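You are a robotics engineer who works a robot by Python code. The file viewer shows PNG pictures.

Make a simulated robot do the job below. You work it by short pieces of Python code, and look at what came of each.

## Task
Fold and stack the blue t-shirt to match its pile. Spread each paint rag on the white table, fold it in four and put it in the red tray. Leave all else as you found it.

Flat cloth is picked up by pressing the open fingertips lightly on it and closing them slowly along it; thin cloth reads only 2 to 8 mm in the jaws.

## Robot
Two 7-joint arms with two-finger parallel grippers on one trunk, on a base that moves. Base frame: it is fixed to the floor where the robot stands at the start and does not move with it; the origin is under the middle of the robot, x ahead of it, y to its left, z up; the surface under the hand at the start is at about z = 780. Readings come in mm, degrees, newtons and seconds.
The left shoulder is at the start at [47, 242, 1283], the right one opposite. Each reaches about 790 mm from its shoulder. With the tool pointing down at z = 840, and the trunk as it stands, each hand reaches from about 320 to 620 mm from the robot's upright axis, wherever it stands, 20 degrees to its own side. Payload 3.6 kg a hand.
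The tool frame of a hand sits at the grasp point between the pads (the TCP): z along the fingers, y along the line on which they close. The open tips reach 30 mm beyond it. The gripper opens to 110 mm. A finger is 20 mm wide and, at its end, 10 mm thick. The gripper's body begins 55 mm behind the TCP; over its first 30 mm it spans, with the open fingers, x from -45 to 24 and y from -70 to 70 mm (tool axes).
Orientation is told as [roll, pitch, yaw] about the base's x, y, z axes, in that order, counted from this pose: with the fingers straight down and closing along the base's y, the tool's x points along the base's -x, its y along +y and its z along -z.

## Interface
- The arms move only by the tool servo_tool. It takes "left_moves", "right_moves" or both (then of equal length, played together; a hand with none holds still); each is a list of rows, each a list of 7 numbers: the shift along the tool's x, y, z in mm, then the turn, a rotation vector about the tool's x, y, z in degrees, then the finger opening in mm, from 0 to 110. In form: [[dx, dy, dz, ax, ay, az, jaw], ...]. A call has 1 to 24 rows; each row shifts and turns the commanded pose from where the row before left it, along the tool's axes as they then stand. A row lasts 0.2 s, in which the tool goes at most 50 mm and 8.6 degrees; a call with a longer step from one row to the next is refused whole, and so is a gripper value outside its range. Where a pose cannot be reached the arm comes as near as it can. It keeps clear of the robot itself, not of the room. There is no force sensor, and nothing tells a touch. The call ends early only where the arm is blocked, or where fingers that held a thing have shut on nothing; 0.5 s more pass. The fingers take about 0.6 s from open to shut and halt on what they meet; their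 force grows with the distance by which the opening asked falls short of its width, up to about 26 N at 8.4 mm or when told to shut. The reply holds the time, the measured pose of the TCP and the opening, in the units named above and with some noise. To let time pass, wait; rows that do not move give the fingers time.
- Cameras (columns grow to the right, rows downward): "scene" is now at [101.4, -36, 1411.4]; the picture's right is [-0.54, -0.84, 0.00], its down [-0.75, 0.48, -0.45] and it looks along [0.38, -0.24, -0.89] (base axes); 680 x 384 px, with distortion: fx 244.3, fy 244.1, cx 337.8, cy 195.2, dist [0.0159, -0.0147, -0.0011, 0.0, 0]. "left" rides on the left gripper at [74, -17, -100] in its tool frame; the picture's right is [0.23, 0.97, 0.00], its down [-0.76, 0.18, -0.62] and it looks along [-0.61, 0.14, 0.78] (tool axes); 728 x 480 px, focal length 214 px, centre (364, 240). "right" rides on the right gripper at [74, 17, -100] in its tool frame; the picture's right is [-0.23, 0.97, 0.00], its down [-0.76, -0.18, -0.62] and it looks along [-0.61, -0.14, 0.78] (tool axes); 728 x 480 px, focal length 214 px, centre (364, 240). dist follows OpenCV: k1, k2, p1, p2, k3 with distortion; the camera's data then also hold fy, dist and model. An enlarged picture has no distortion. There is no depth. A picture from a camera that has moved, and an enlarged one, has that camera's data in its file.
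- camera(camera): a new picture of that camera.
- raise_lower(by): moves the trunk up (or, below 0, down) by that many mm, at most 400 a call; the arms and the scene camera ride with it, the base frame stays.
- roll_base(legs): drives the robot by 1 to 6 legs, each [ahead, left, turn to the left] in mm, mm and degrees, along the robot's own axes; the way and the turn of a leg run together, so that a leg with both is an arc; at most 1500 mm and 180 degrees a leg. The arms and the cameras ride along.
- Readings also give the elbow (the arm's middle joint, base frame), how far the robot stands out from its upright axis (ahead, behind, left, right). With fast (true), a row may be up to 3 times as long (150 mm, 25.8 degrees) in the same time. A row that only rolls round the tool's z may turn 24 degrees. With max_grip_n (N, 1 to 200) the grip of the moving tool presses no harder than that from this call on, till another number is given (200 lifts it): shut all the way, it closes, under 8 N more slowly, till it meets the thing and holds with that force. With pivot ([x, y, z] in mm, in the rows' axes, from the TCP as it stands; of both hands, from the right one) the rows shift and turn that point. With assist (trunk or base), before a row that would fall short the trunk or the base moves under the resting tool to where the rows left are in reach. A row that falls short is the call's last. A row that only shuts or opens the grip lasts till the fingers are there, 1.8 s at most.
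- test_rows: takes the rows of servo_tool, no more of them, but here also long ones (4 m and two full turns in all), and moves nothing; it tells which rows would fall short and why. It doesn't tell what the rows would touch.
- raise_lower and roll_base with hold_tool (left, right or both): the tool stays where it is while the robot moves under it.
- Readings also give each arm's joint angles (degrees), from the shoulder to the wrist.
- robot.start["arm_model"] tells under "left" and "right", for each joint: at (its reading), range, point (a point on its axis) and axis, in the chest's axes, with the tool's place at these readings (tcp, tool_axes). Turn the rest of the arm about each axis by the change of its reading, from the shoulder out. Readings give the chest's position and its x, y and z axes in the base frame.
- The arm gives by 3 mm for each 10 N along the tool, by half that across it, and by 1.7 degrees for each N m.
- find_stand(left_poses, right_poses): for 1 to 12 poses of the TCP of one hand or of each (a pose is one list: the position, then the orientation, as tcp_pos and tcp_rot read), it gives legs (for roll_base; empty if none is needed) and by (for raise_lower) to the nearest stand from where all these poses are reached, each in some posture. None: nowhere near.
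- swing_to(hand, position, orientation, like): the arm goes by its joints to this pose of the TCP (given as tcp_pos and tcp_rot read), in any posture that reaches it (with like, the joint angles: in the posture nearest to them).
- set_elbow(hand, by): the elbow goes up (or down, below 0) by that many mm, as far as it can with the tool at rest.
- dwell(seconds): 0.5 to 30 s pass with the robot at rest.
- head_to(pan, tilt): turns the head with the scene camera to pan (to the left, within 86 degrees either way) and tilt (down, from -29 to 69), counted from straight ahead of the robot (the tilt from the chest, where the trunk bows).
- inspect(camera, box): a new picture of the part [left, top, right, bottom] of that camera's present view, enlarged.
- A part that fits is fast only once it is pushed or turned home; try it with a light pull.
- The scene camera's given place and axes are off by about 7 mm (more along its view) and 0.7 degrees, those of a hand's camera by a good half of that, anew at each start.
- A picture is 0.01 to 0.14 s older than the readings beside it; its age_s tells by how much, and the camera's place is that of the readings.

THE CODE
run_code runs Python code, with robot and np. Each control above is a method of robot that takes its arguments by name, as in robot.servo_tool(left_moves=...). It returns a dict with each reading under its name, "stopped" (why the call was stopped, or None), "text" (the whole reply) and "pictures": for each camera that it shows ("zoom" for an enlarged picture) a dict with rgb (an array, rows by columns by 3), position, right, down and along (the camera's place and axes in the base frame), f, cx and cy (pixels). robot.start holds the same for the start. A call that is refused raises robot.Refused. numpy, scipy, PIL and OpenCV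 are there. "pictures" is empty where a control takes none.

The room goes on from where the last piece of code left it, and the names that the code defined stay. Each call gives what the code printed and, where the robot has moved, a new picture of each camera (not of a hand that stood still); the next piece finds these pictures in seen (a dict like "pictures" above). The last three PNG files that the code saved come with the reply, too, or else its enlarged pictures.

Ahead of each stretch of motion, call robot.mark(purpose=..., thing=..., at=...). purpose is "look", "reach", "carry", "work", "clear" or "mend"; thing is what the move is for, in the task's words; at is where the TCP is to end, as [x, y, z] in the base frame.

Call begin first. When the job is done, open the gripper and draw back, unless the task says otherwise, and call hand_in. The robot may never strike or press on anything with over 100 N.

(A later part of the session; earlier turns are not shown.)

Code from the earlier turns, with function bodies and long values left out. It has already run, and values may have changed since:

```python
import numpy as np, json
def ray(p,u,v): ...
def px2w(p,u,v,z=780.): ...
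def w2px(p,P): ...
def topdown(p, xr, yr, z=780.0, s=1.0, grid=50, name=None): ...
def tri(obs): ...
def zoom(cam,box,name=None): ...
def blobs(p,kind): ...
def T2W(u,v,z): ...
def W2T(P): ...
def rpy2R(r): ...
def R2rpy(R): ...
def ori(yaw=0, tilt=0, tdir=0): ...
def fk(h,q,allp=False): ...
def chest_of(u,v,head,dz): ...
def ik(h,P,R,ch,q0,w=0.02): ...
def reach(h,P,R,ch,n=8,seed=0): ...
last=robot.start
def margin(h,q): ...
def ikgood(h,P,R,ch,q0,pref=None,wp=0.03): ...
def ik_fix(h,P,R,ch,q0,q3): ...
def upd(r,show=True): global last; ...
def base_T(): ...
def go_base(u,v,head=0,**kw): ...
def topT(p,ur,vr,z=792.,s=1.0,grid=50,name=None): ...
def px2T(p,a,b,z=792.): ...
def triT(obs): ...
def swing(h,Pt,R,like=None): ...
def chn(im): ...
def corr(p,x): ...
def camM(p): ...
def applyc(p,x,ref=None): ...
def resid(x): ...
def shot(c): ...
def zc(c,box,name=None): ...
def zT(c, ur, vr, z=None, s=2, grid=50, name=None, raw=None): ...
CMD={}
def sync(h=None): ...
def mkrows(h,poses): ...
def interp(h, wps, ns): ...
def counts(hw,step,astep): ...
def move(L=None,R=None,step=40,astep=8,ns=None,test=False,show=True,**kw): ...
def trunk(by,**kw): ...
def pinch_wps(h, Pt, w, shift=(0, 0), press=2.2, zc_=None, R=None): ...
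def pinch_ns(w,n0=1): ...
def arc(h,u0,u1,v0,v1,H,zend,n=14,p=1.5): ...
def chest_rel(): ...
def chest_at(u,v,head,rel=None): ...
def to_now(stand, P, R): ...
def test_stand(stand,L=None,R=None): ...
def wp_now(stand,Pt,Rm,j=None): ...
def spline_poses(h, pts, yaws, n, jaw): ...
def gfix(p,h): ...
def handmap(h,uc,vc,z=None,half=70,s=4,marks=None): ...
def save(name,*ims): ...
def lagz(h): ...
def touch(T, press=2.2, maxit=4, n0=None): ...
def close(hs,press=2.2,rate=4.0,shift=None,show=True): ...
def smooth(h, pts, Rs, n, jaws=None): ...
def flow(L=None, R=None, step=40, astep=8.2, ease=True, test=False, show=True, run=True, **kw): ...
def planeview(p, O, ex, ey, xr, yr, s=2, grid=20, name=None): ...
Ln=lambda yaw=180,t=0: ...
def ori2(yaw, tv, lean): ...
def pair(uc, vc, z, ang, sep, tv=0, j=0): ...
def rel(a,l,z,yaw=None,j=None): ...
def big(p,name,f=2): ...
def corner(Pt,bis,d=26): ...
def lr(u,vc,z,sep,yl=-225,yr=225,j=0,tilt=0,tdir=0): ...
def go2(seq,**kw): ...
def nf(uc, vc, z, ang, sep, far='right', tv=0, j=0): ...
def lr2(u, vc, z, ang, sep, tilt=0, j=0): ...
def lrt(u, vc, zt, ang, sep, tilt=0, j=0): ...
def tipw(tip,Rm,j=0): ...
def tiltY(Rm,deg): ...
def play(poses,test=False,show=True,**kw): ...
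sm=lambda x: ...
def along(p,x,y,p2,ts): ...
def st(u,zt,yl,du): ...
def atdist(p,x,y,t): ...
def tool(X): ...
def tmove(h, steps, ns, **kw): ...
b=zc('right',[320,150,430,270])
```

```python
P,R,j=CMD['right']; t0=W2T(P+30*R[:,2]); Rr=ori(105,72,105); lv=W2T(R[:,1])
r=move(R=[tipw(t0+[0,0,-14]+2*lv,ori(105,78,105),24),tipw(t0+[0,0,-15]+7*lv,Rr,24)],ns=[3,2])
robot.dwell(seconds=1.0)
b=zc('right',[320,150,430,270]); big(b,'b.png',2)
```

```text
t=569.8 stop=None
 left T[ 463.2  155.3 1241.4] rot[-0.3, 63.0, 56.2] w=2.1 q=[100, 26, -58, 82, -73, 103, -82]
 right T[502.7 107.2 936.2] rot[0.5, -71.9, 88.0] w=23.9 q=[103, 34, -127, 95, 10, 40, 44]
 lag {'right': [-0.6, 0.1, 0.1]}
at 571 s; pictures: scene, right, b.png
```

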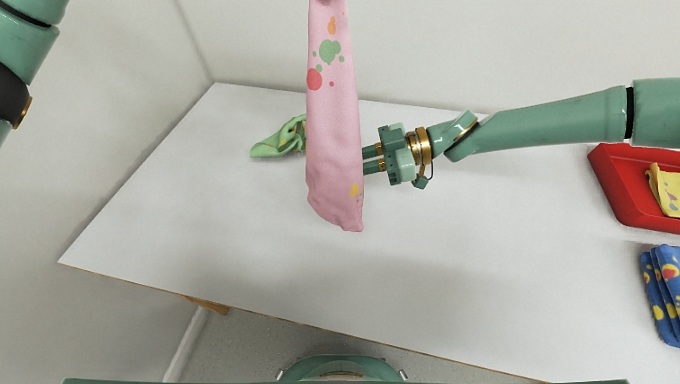

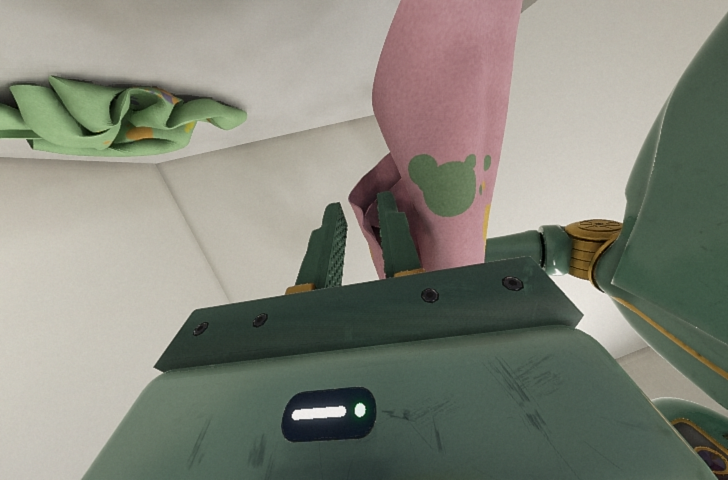

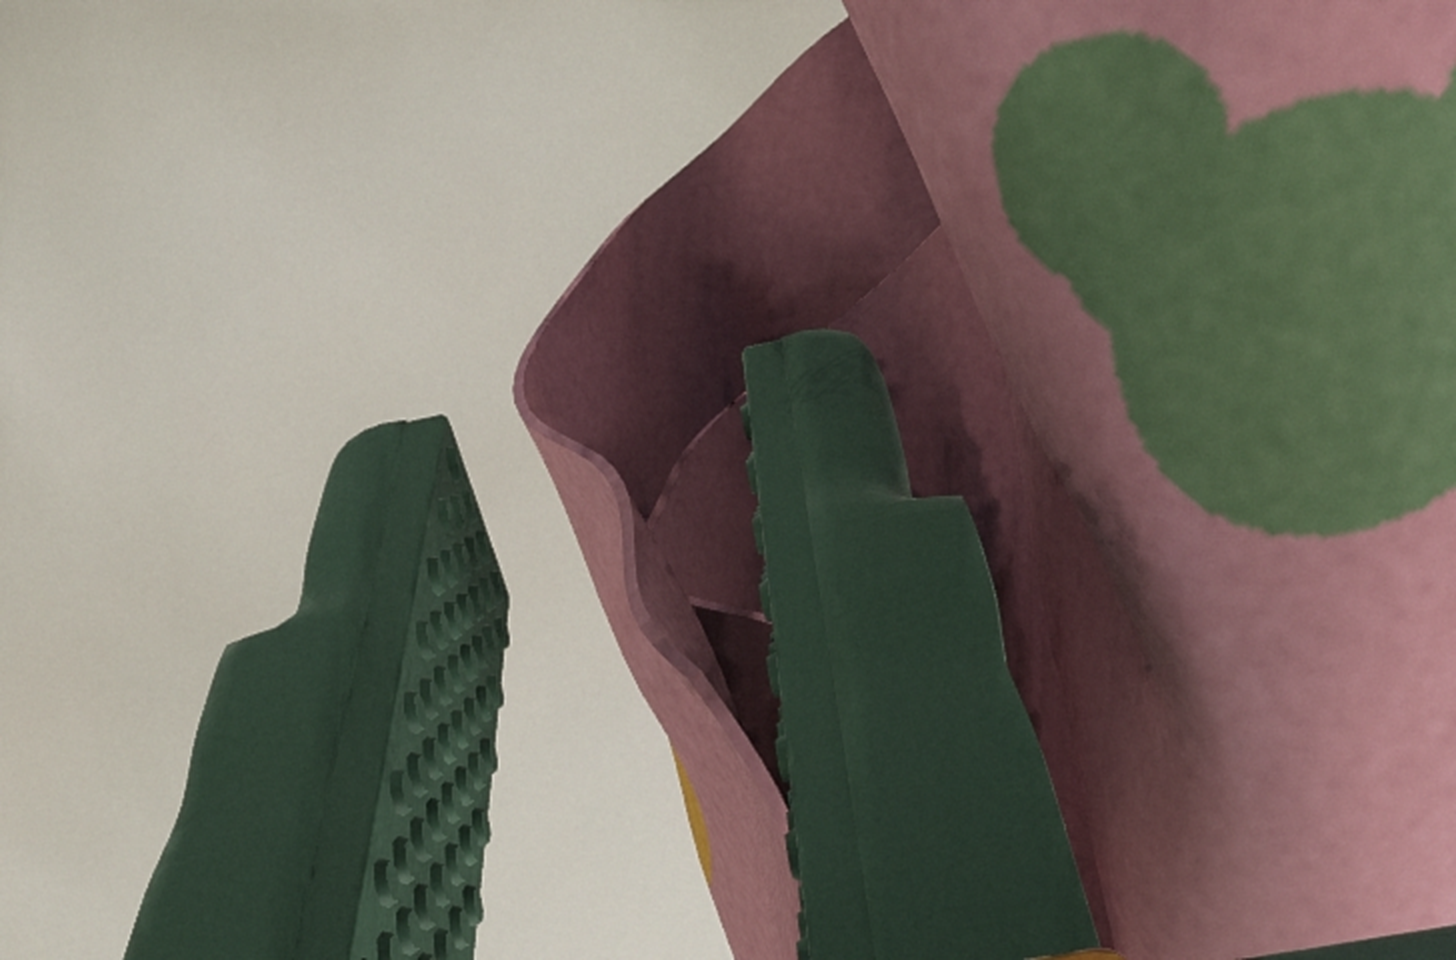

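```python
r=tmove('right',[(-11,0,0,24)],[2])
b=zc('right',[320,150,430,270]); big(b,'b.png',2)
```

```text
t=571.7 stop=None
 left T[ 463.2  155.4 1241.3] rot[-0.2, 63.0, 56.2] w=2.1 q=[100, 26, -58, 82, -73, 103, -82]
 right T[502.3 110.9 946.8] rot[0.4, -71.9, 88.1] w=23.9 q=[105, 34, -127, 96, 11, 39, 45]
 lag {'right': [-0.1, 0.5, 0.2]}
at 572 s; pictures: scene, right, b.png
```

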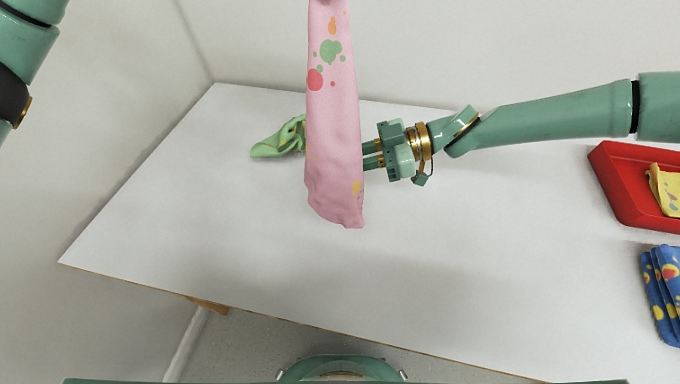

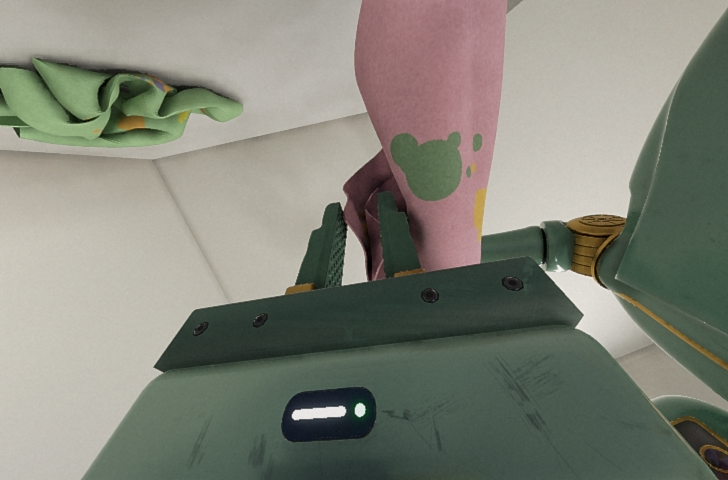

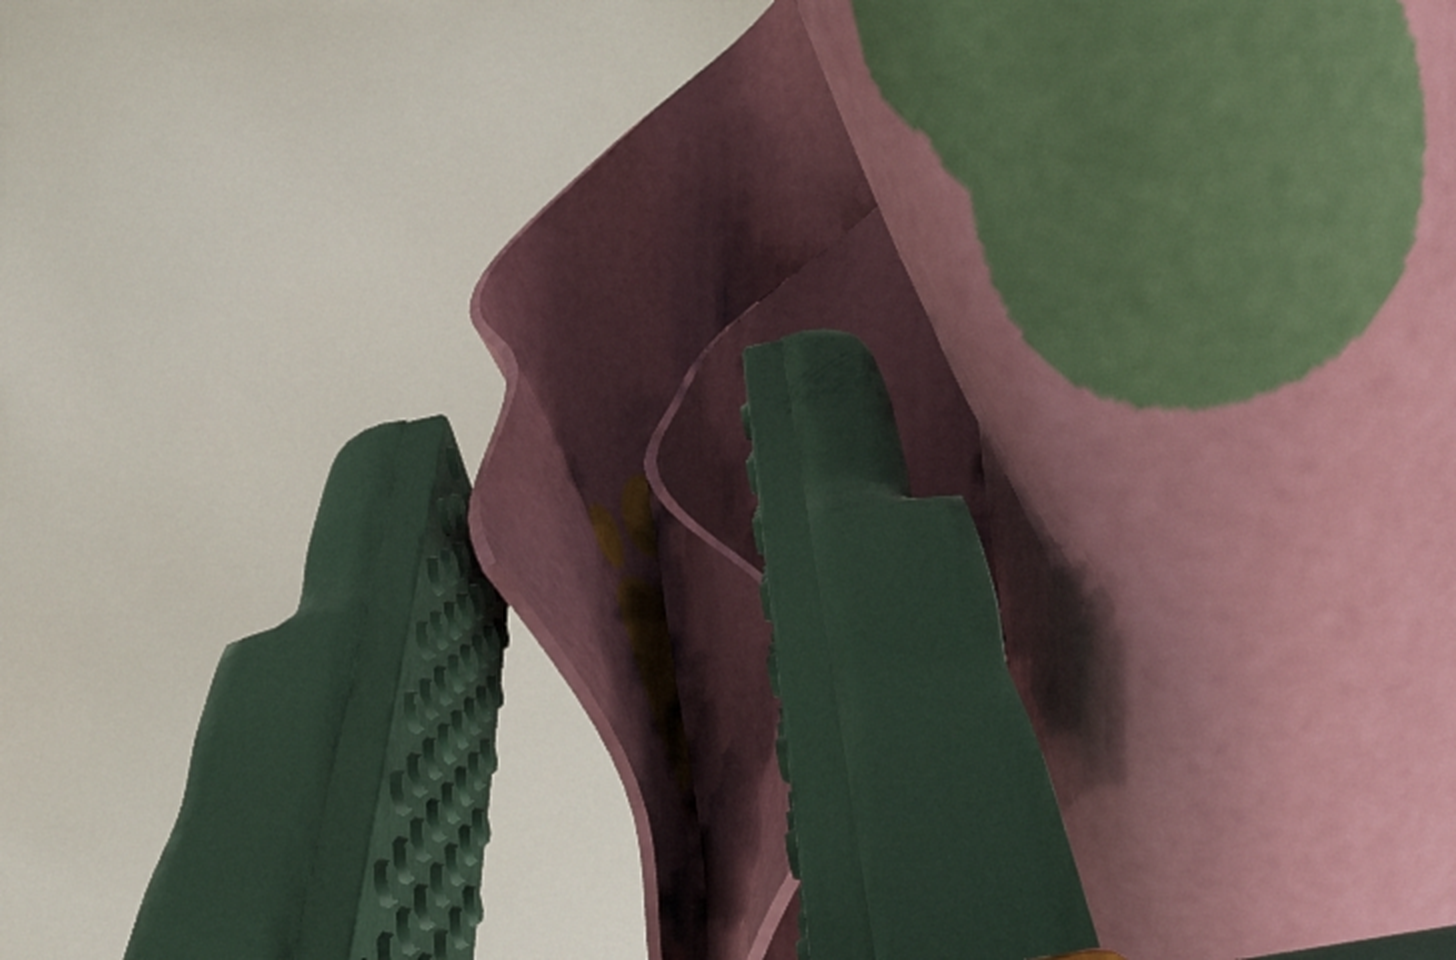

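```python
Rn=rpy2R(last['right_tcp_rot']); Pn=np.array(last['right_tcp_pos'])
for t in (130,135,140,145,150,155): print(t,tool(atdist(b,245,282,t)))
r=tmove('right',[(0,0,7,24),(0,5,8,14)],[2,3])
b=zc('right',[320,150,430,270]); big(b,'b.png',2)
```

```text
130 [  7.7 -12.1   6.3]
135 [  5.2 -13.1  10.5]
140 [  2.7 -14.1  14.6]
145 [  0.1 -15.1  18.9]
150 [ -2.5 -16.1  23. ]
155 [ -5.  -17.2  27.2]
t=573.6 stop=None
 left T[ 463.2  155.4 1241.3] rot[-0.2, 63.0, 56.2] w=2.1 q=[100, 26, -58, 82, -73, 103, -82]
 right T[495.3 116.1 944.2] rot[0.0, -71.9, 88.6] w=13.9 q=[104, 34, -126, 97, 12, 38, 45]
 lag {'right': [-0.2, -0.4, 0.1]}
at 574 s; pictures: scene, right, b.png
```

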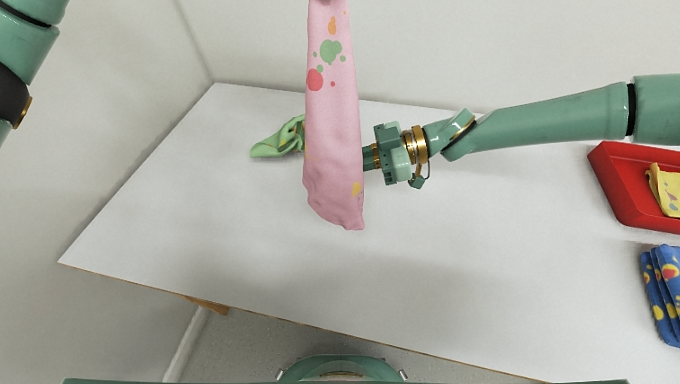

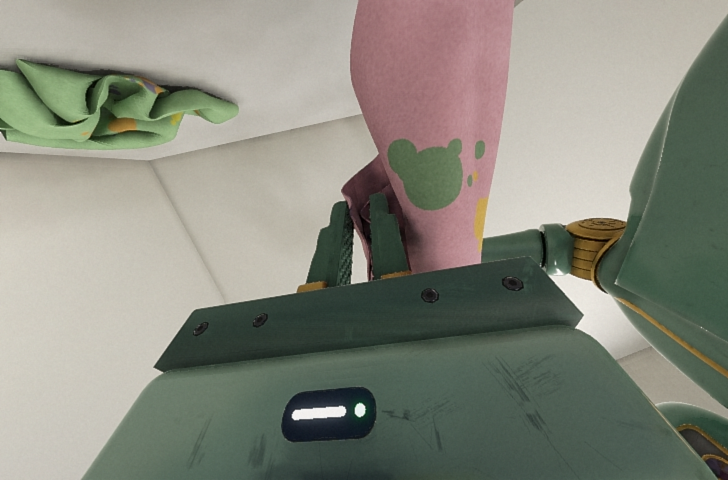

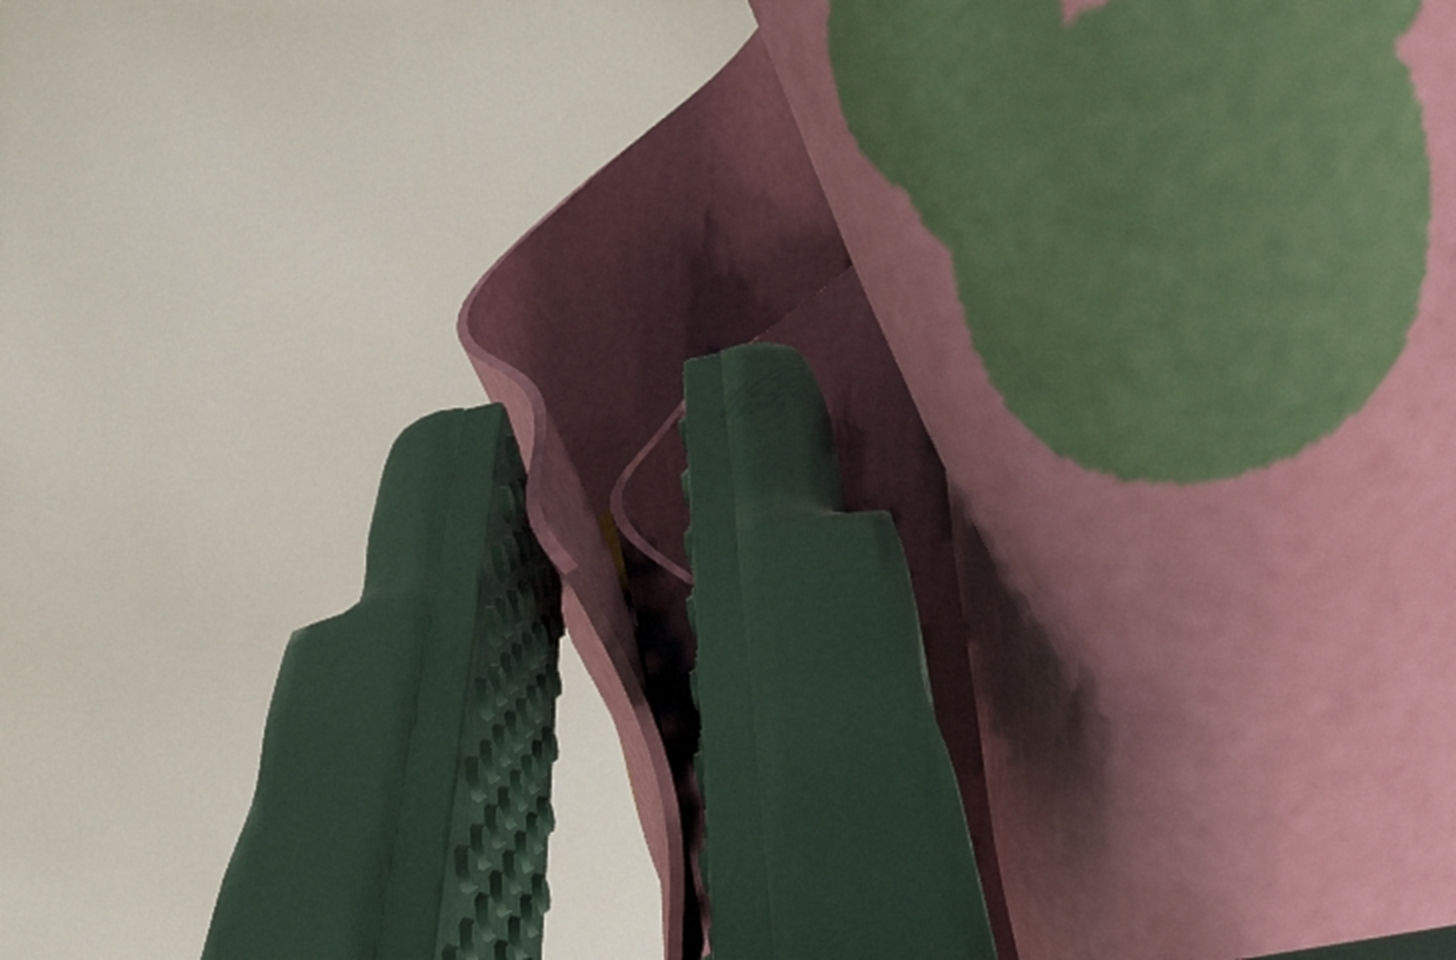

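```python
r=tmove('right',[(-1,1,2,13),(-1,2,2.5,0),(-1,2,2.8,0)],[1,3,2])
b=zc('right',[320,150,430,270]); big(b,'b.png',2); a=zc('left',[270,200,370,320],'a.png')
```

```text
t=580.4 stop=None
 left T[ 463.2  155.3 1241.4] rot[-0.2, 63.0, 56.2] w=2.1 q=[100, 26, -58, 82, -73, 103, -82]
 right T[492.5 118.2 944.3] rot[0.2, -71.9, 88.4] w=2.3 q=[104, 34, -126, 97, 12, 37, 45]
 lag {'right': [-0.3, -0.6, 0.1]}
at 580 s; pictures: scene, right, b.png, a.png
```

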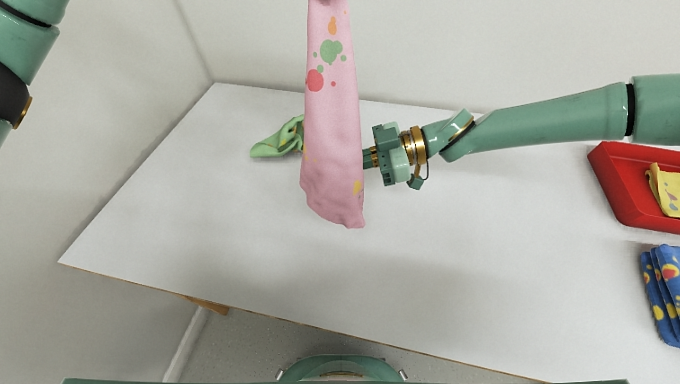

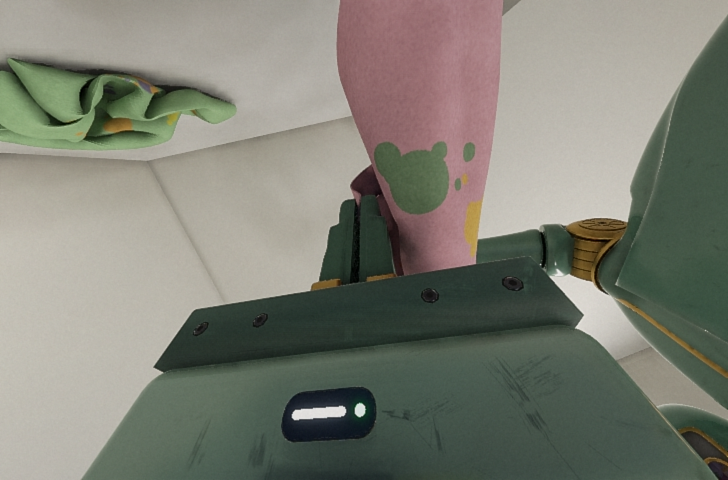

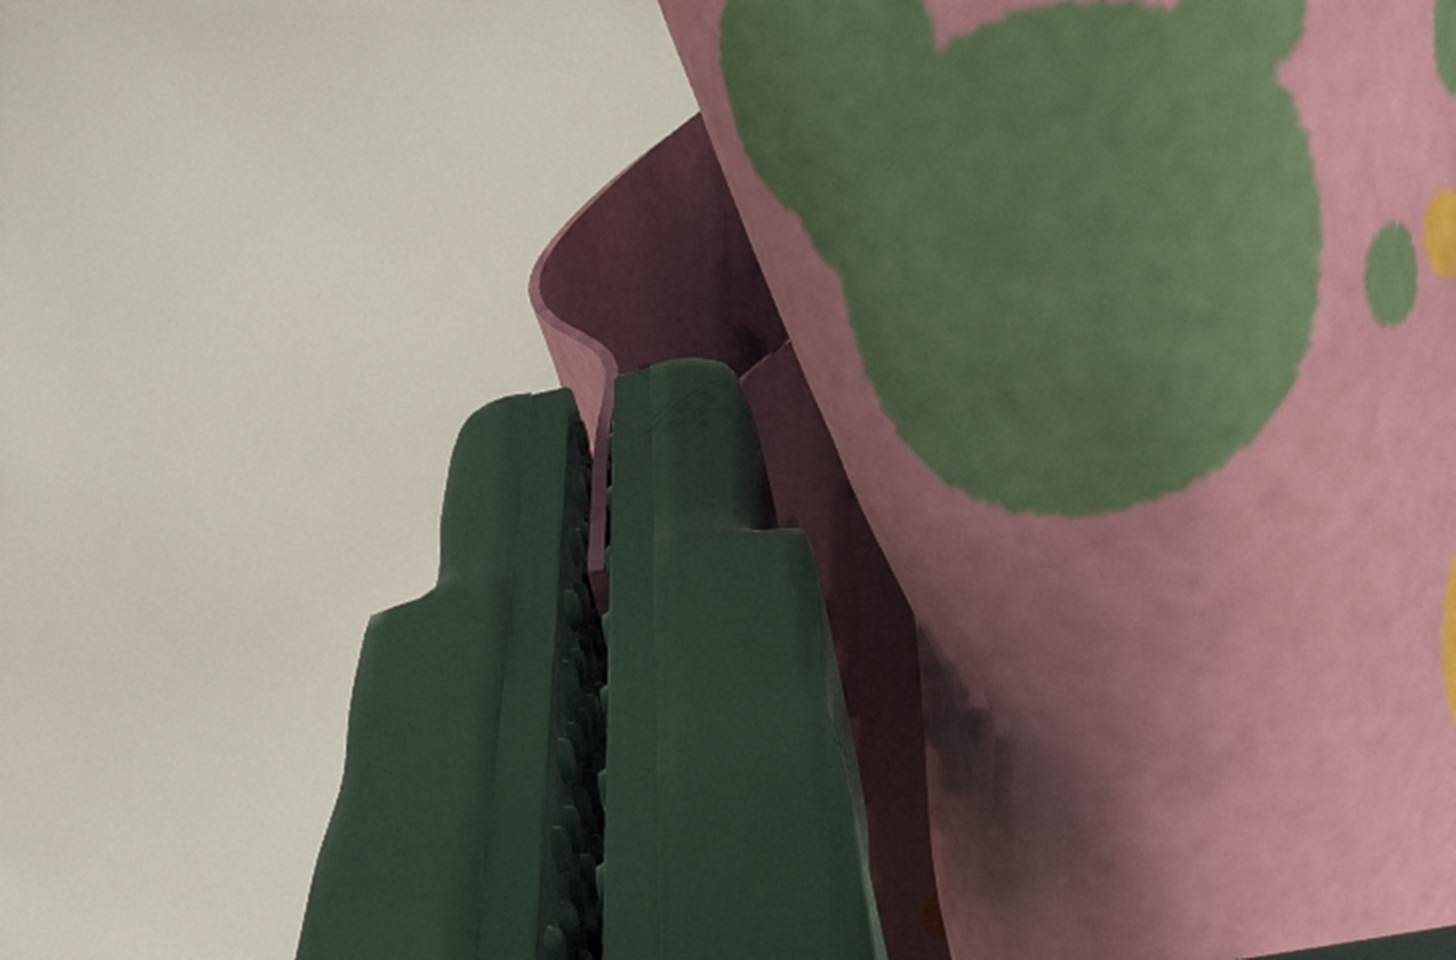

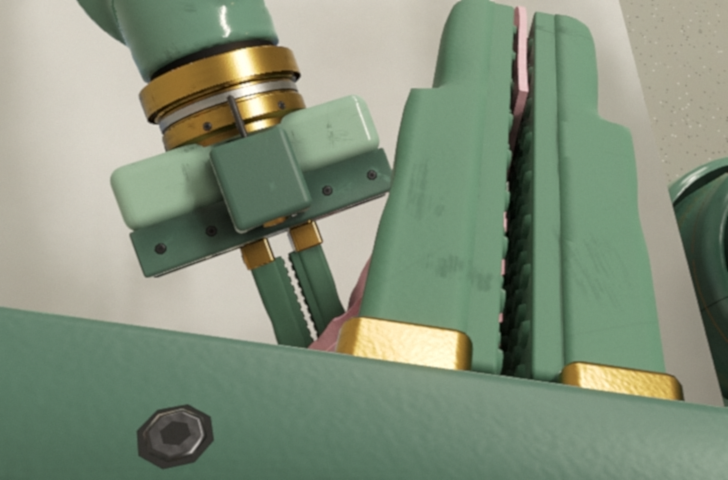

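```python
print('scene cam',W2T(shot('scene')['position']).round(0),'chest',W2T(last['chest position']).round(0))
Lw=[tipw((420,105,1225),ori(-320,45,-140)),tipw((380,55,1195),ori(-348,22,-168)),tipw((348,-30,1122),ori(-360))]
Rw=[tipw((502,-12,977),ori(125,50,125)),tipw((594,-69,1052),ori(150,25,150)),tipw((638,-30,1119),ori(180))]
def sl(v,zt,sp=296,uc=490,tl=0): return [tipw((uc-sp/2,v,zt+3),ori(-360,abs(tl),90 if tl>=0 else -90)),tipw((uc+sp/2,v,zt),ori(180,abs(tl),90 if tl>=0 else -90))]
S=[sl(-35,1080),sl(115,930),sl(60,890),sl(-40,795)]
flow(L=Lw+[s[0] for s in S],R=Rw+[s[1] for s in S],test=True,run=False)
```

```text
scene cam [ 186.   67. 1298.] chest [  80.   49. 1164.]
every row is in reach
at 580 s; pictures: scene
```

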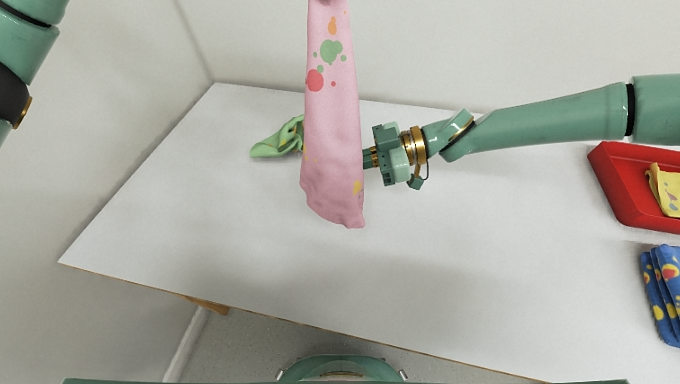

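```python
robot.mark(purpose='work',thing='pink paint rag',at=[float(x) for x in T2W(638,-30,1149)])
r=flow(L=Lw,R=Rw,step=26)
robot.dwell(seconds=1.0)
```

```text
t=584.7 stop=None
 left T[ 348.4  -30.6 1150.3] rot[-0.2, 0.0, -16.3] w=2.1 q=[125, -11, -79, 88, -105, 118, -128]
 right T[ 637.3  -30.1 1148.8] rot[0.0, 0.0, 163.5] w=2.1 q=[135, 20, -124, 62, -86, 109, 9]
 lag {'left': [0.4, -0.6, -1.7], 'right': [-0.7, -0.1, -0.2]}
at 586 s; pictures: scene, right, left
```

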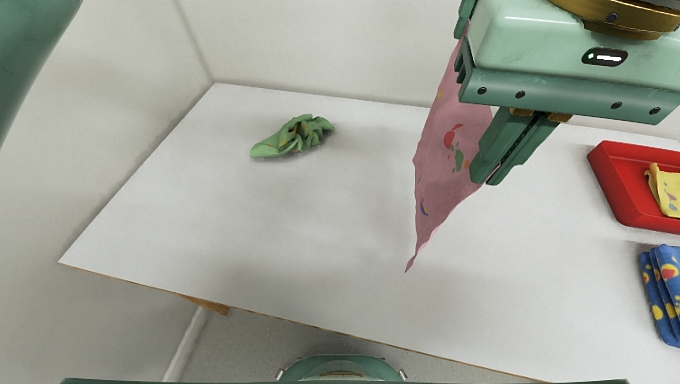

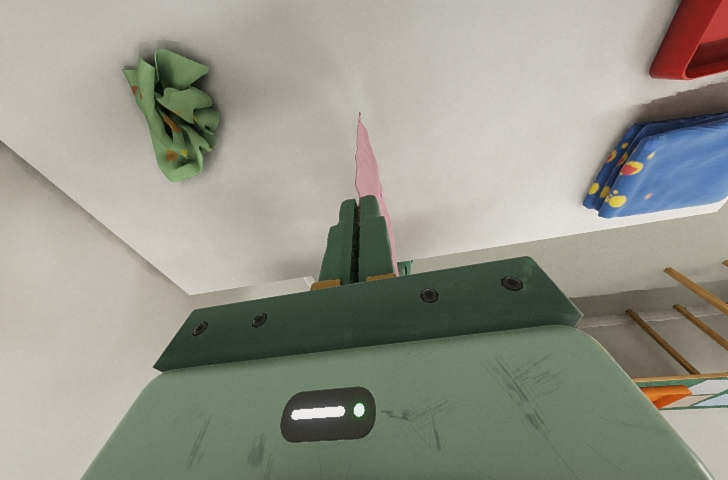

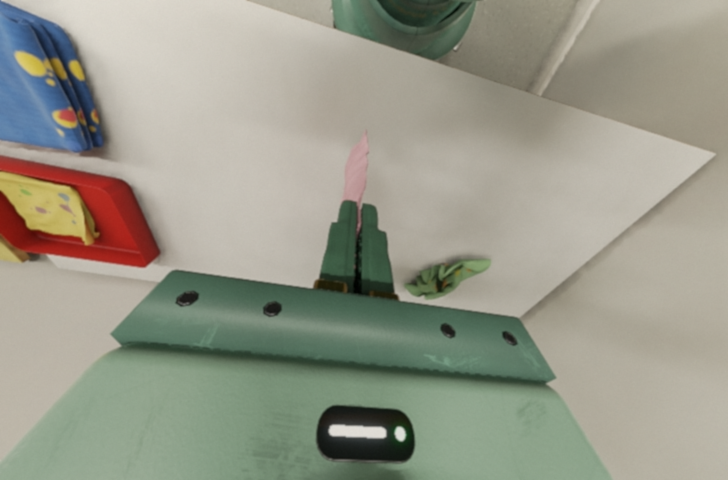

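```python
s_=shot('scene'); a=shot('left'); b=shot('right')
print('near',triT([(s_,406,272),(a,366,131)]),'far',triT([(s_,413,161),(b,360,112)]))
q=zc('scene',[360,10,540,290],'q.png')
```

```text
near (array([350.4, -23.1, 838.6]), array([0.5, 0.5])) far (array([657.1, -29.4, 819.5]), array([0.9, 0.9]))
at 587 s; pictures: q.png
```

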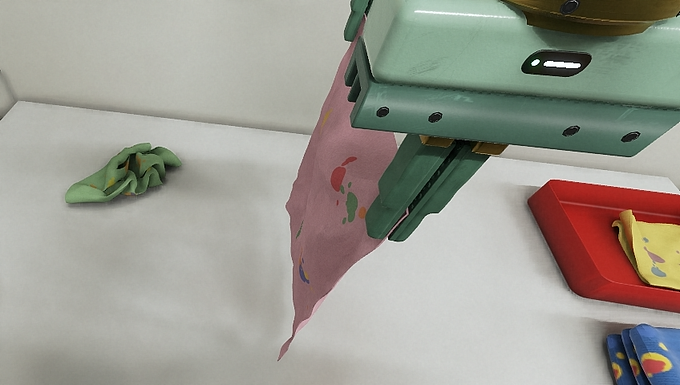

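```python
def sl(v,zt,uc=483,sp=294,tl=0,dzl=-13,dvl=0): return [tipw((uc-sp/2,v+dvl,zt+dzl),ori(-360,max(tl,0)*0.3,90)),tipw((uc+sp/2,v,zt),ori(180,abs(tl),90 if tl>=0 else -90))]
robot.mark(purpose='work',thing='pink paint rag',at=[float(x) for x in T2W(630,130,940)])
r=go2([sl(-34,1100),sl(-14,1068,tl=3),sl(60,992,tl=10),sl(146,908,tl=16)],test=True,step=24)
q=zT('scene',(280,700),(-100,220),s=2,name='m.png',raw='q.png')
```

```text
every row is in reach
t=590.4 stop=None
 left T[336.4 143.5 923.9] rot[4.7, -0.2, -16.4] w=2.1 q=[102, 17, -102, 124, -125, 101, -115]
 right T[628.8 138.4 936.6] rot[-15.9, 0.0, 163.7] w=2.1 q=[106, 8, -112, 58, -84, 73, 34]
 lag {'left': [0.4, -0.0, -1.0], 'right': [-1.2, 0.7, -0.2]}
at 591 s; pictures: scene, right, left, q.png, m.png
```

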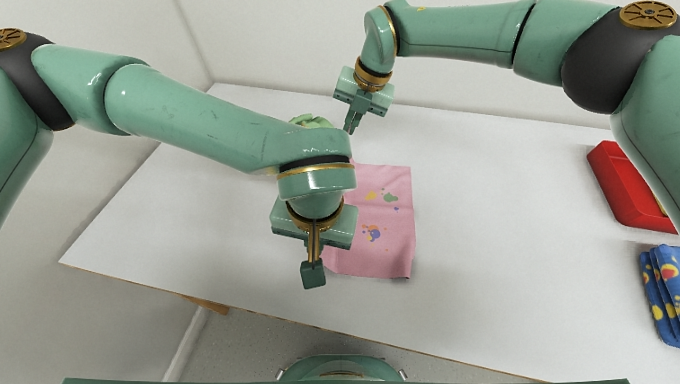

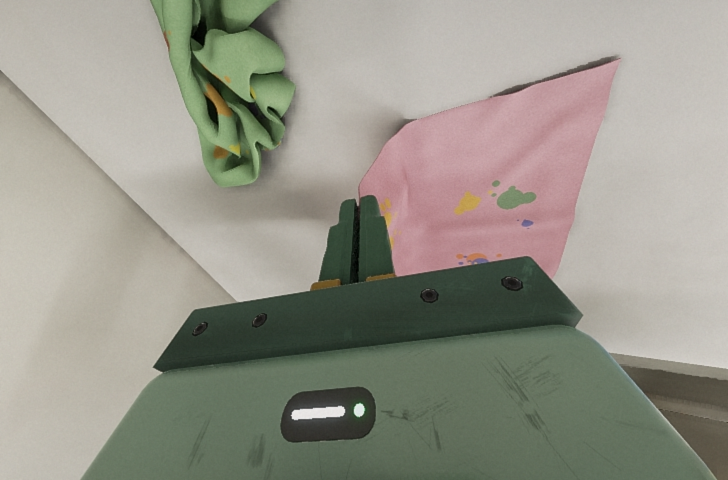

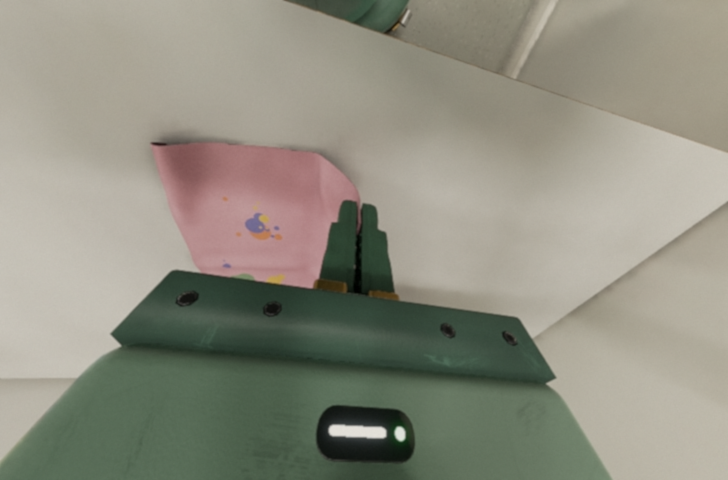

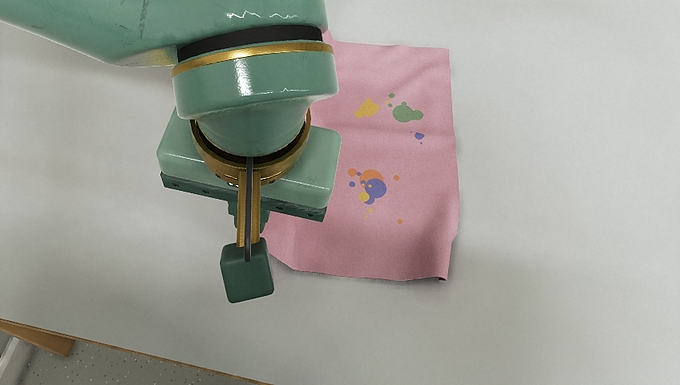

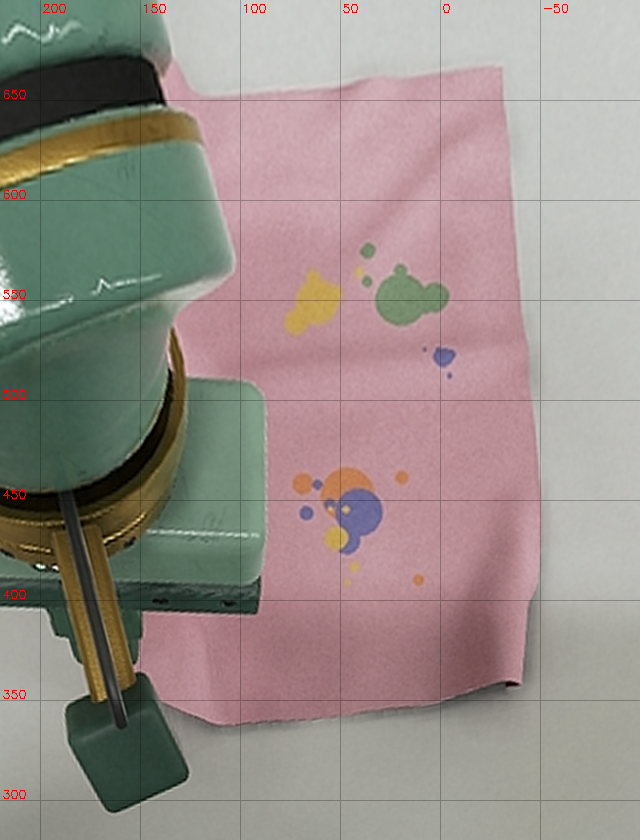

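```python
Lw=[tipw((337,205,855),ori(-360,8,90)),tipw((339,246,845),ori(-360,12,90))]
Rw=[tipw((627,185,878),ori(180,23,90)),tipw((624,205,872),ori(180,28,90))]
r=flow(L=Lw,R=Rw,test=True,step=20)
q=zT('scene',(280,700),(-100,260),s=2,name='m.png',raw='q.png')
```

```text
every row is in reach
t=592.7 stop=None
 left T[339.4 239.4 873.4] rot[11.9, 0.0, -16.3] w=2.1 q=[103, 28, -115, 127, -133, 98, -120]
 right T[623.7 190.6 898.9] rot[-27.8, 0.1, 163.4] w=2.1 q=[96, 5, -106, 53, -82, 61, 34]
 lag {'left': [0.4, -0.4, -0.9], 'right': [-0.3, -0.3, 0.4]}
at 593 s; pictures: scene, right, left, q.png, m.png
```

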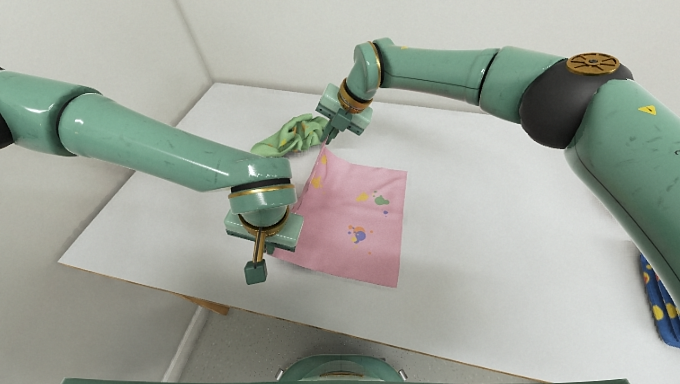

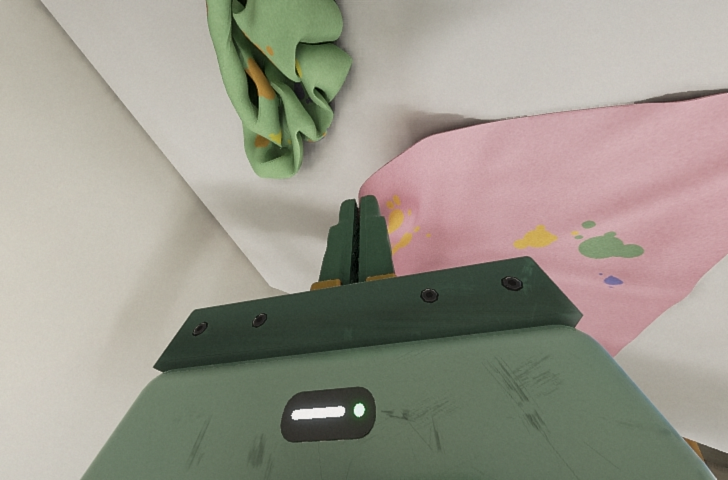

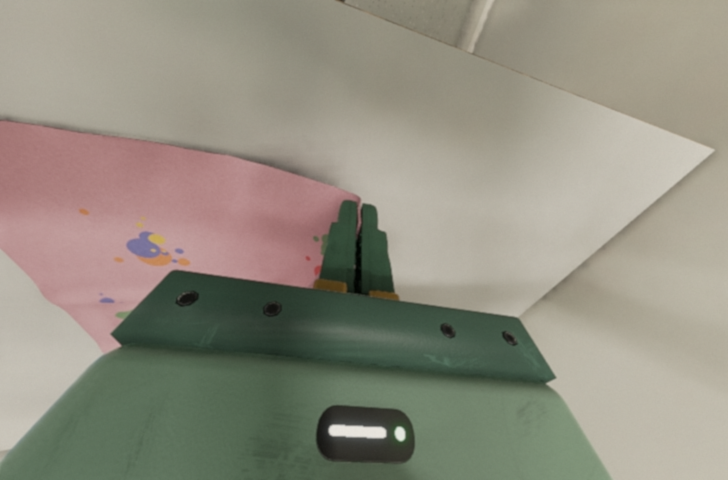

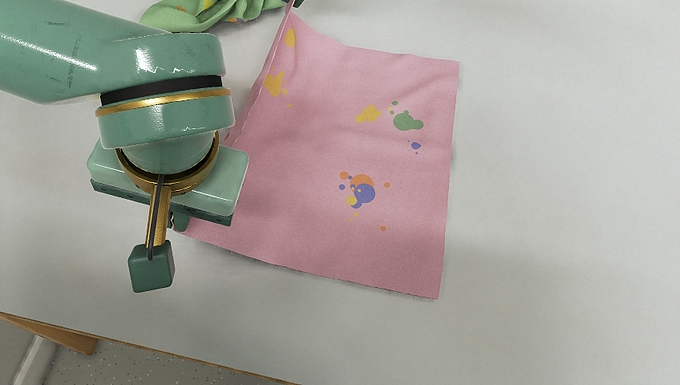

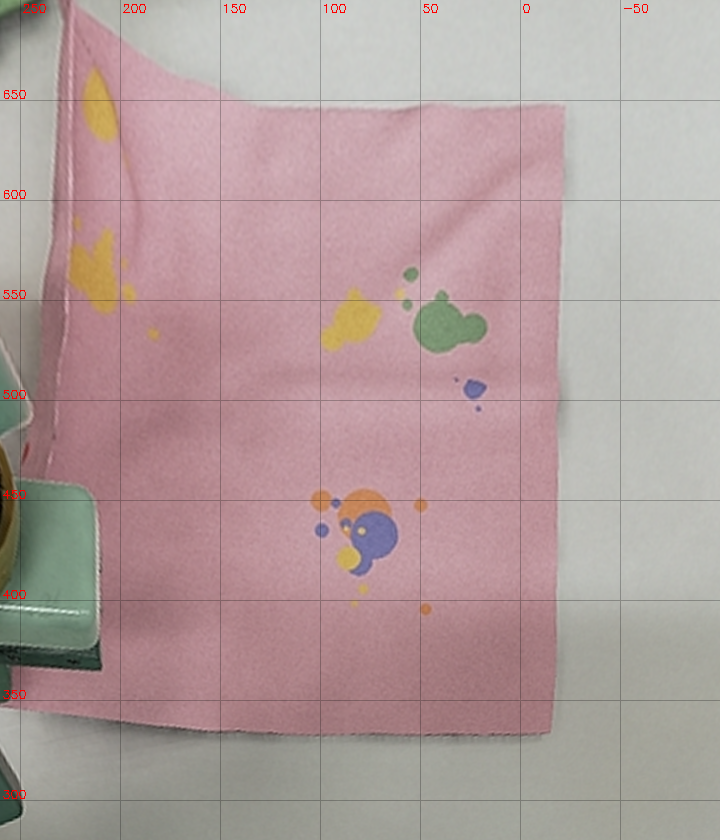

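```python
robot.mark(purpose='work',thing='pink paint rag',at=[float(x) for x in T2W(641,-15,825)])
Lw=[tipw((340,200,885),ori(-360,8,90)),tipw((342,138,900),ori(-360,8,90)),tipw((343,72,868),ori(-360,10,90)),tipw((344,32,815),ori(-360,14,90)),tipw((344,24,802),ori(-360,15,90))]
Rw=[tipw((628,175,895),ori(180,24,90)),tipw((634,128,915),ori(180,20,90)),tipw((639,55,878),ori(180,20,90)),tipw((641,8,818),ori(180,25,90)),tipw((641,-1,800),ori(180,26,90))]
r=flow(L=Lw,R=Rw,test=True,step=24)
q=zT('scene',(280,700),(-100,260),s=2,name='m.png')
mL=handmap('left',345,20,half=80,s=3.5); mR=handmap('right',640,10,half=80,s=3.5); save('h.png',mL,mR)
```

```text
every row is in reach
t=596.5 stop=None
 left T[345.2  16.2 829.5] rot[14.9, 0.0, -16.5] w=2.1 q=[92, -16, -112, 91, -128, 103, -114]
 right T[640.8 -14.  827.2] rot[-26.0, 0.1, 163.6] w=2.1 q=[91, 33, -108, 69, -81, 57, 20]
 lag {'left': [1.2, -0.0, -1.5], 'right': [-0.2, 0.2, 0.2]}
at 597 s; pictures: scene, right, left, m.png, h.png
```

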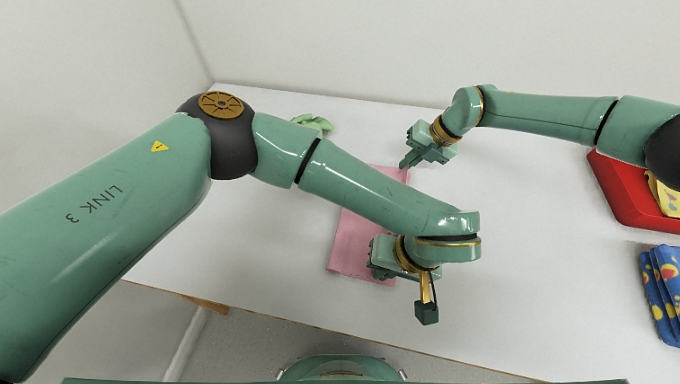

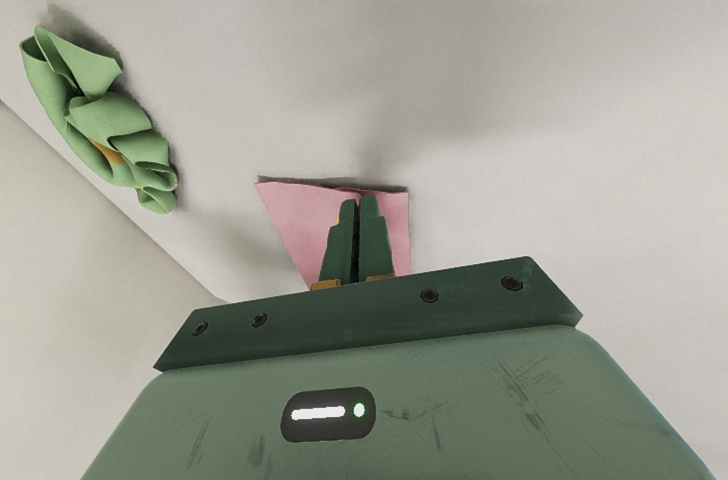

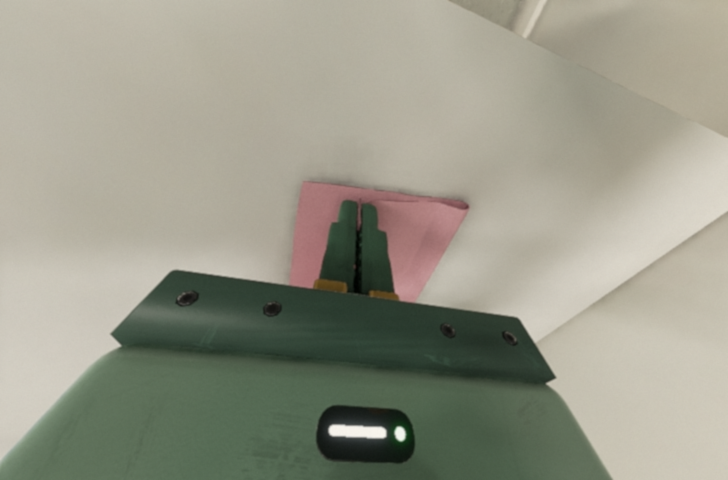

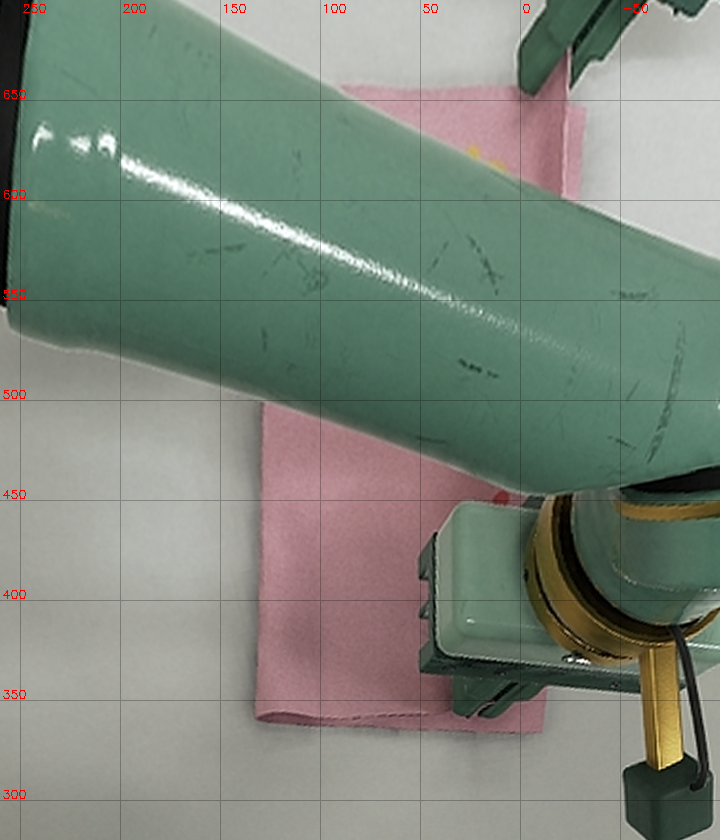

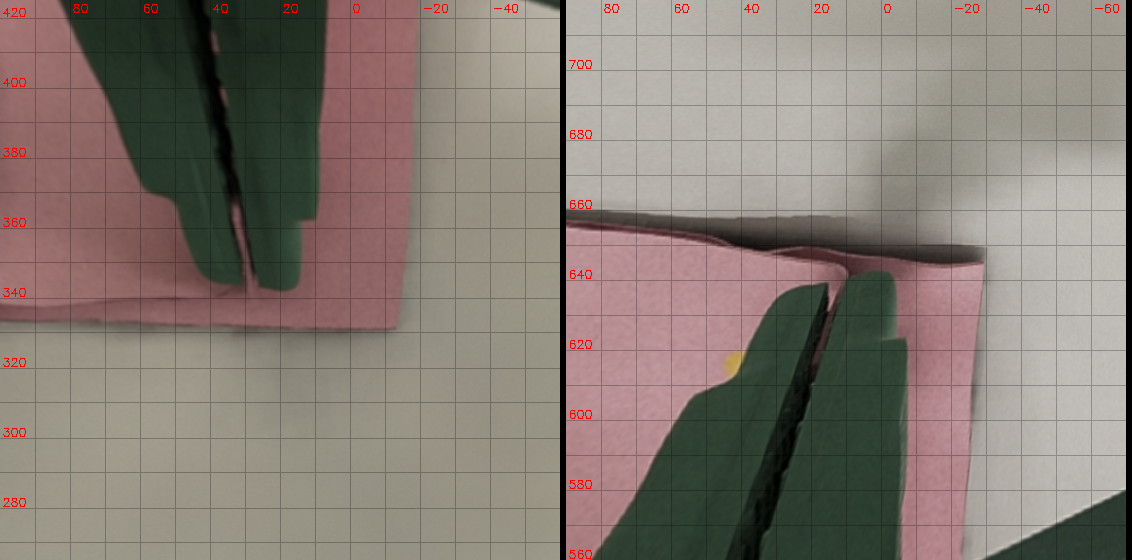

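```python
Rl=ori(-360,14,90); Rr=ori(180,24,90)
Lw=[tipw((341,17,795),Rl),tipw((341,10,796.5),Rl,16),tipw((341,-10,798),ori(-360,6,90),18),tipw((345,-14,820),ori(-360,3,90),24)]
Rw=[tipw((641,-12,793),Rr),tipw((641,-19,796),Rr,16),tipw((641,-38,797),ori(180,15,90),18),tipw((638,-42,820),ori(178,10,90),24)]
robot.mark(purpose='clear',thing='pink paint rag',at=[float(x) for x in T2W(638,-45,850)])
ns=[2,3,3,1]
rt=move(L=Lw,R=Rw,ns=ns,test=True)
if 'every row' in rt['text']: r=move(L=Lw,R=Rw,ns=ns)
mL=handmap('left',345,20,half=80,s=3.5); mR=handmap('right',640,10,half=80,s=3.5); save('h.png',mL,mR)
```

```text
every row is in reach
t=599.3 stop=None
 left T[345.8 -16.  849.1] rot[3.1, -0.1, -16.4] w=24.3 q=[91, -13, -106, 95, -129, 96, -111]
 right T[637.8 -47.7 850.1] rot[-10.0, -0.4, 161.5] w=24.3 q=[102, 31, -119, 73, -89, 66, 31]
 lag {'left': [0.8, -0.4, -0.9], 'right': [-0.2, -0.5, 0.6]}
at 599 s; pictures: scene, right, left, h.png
```

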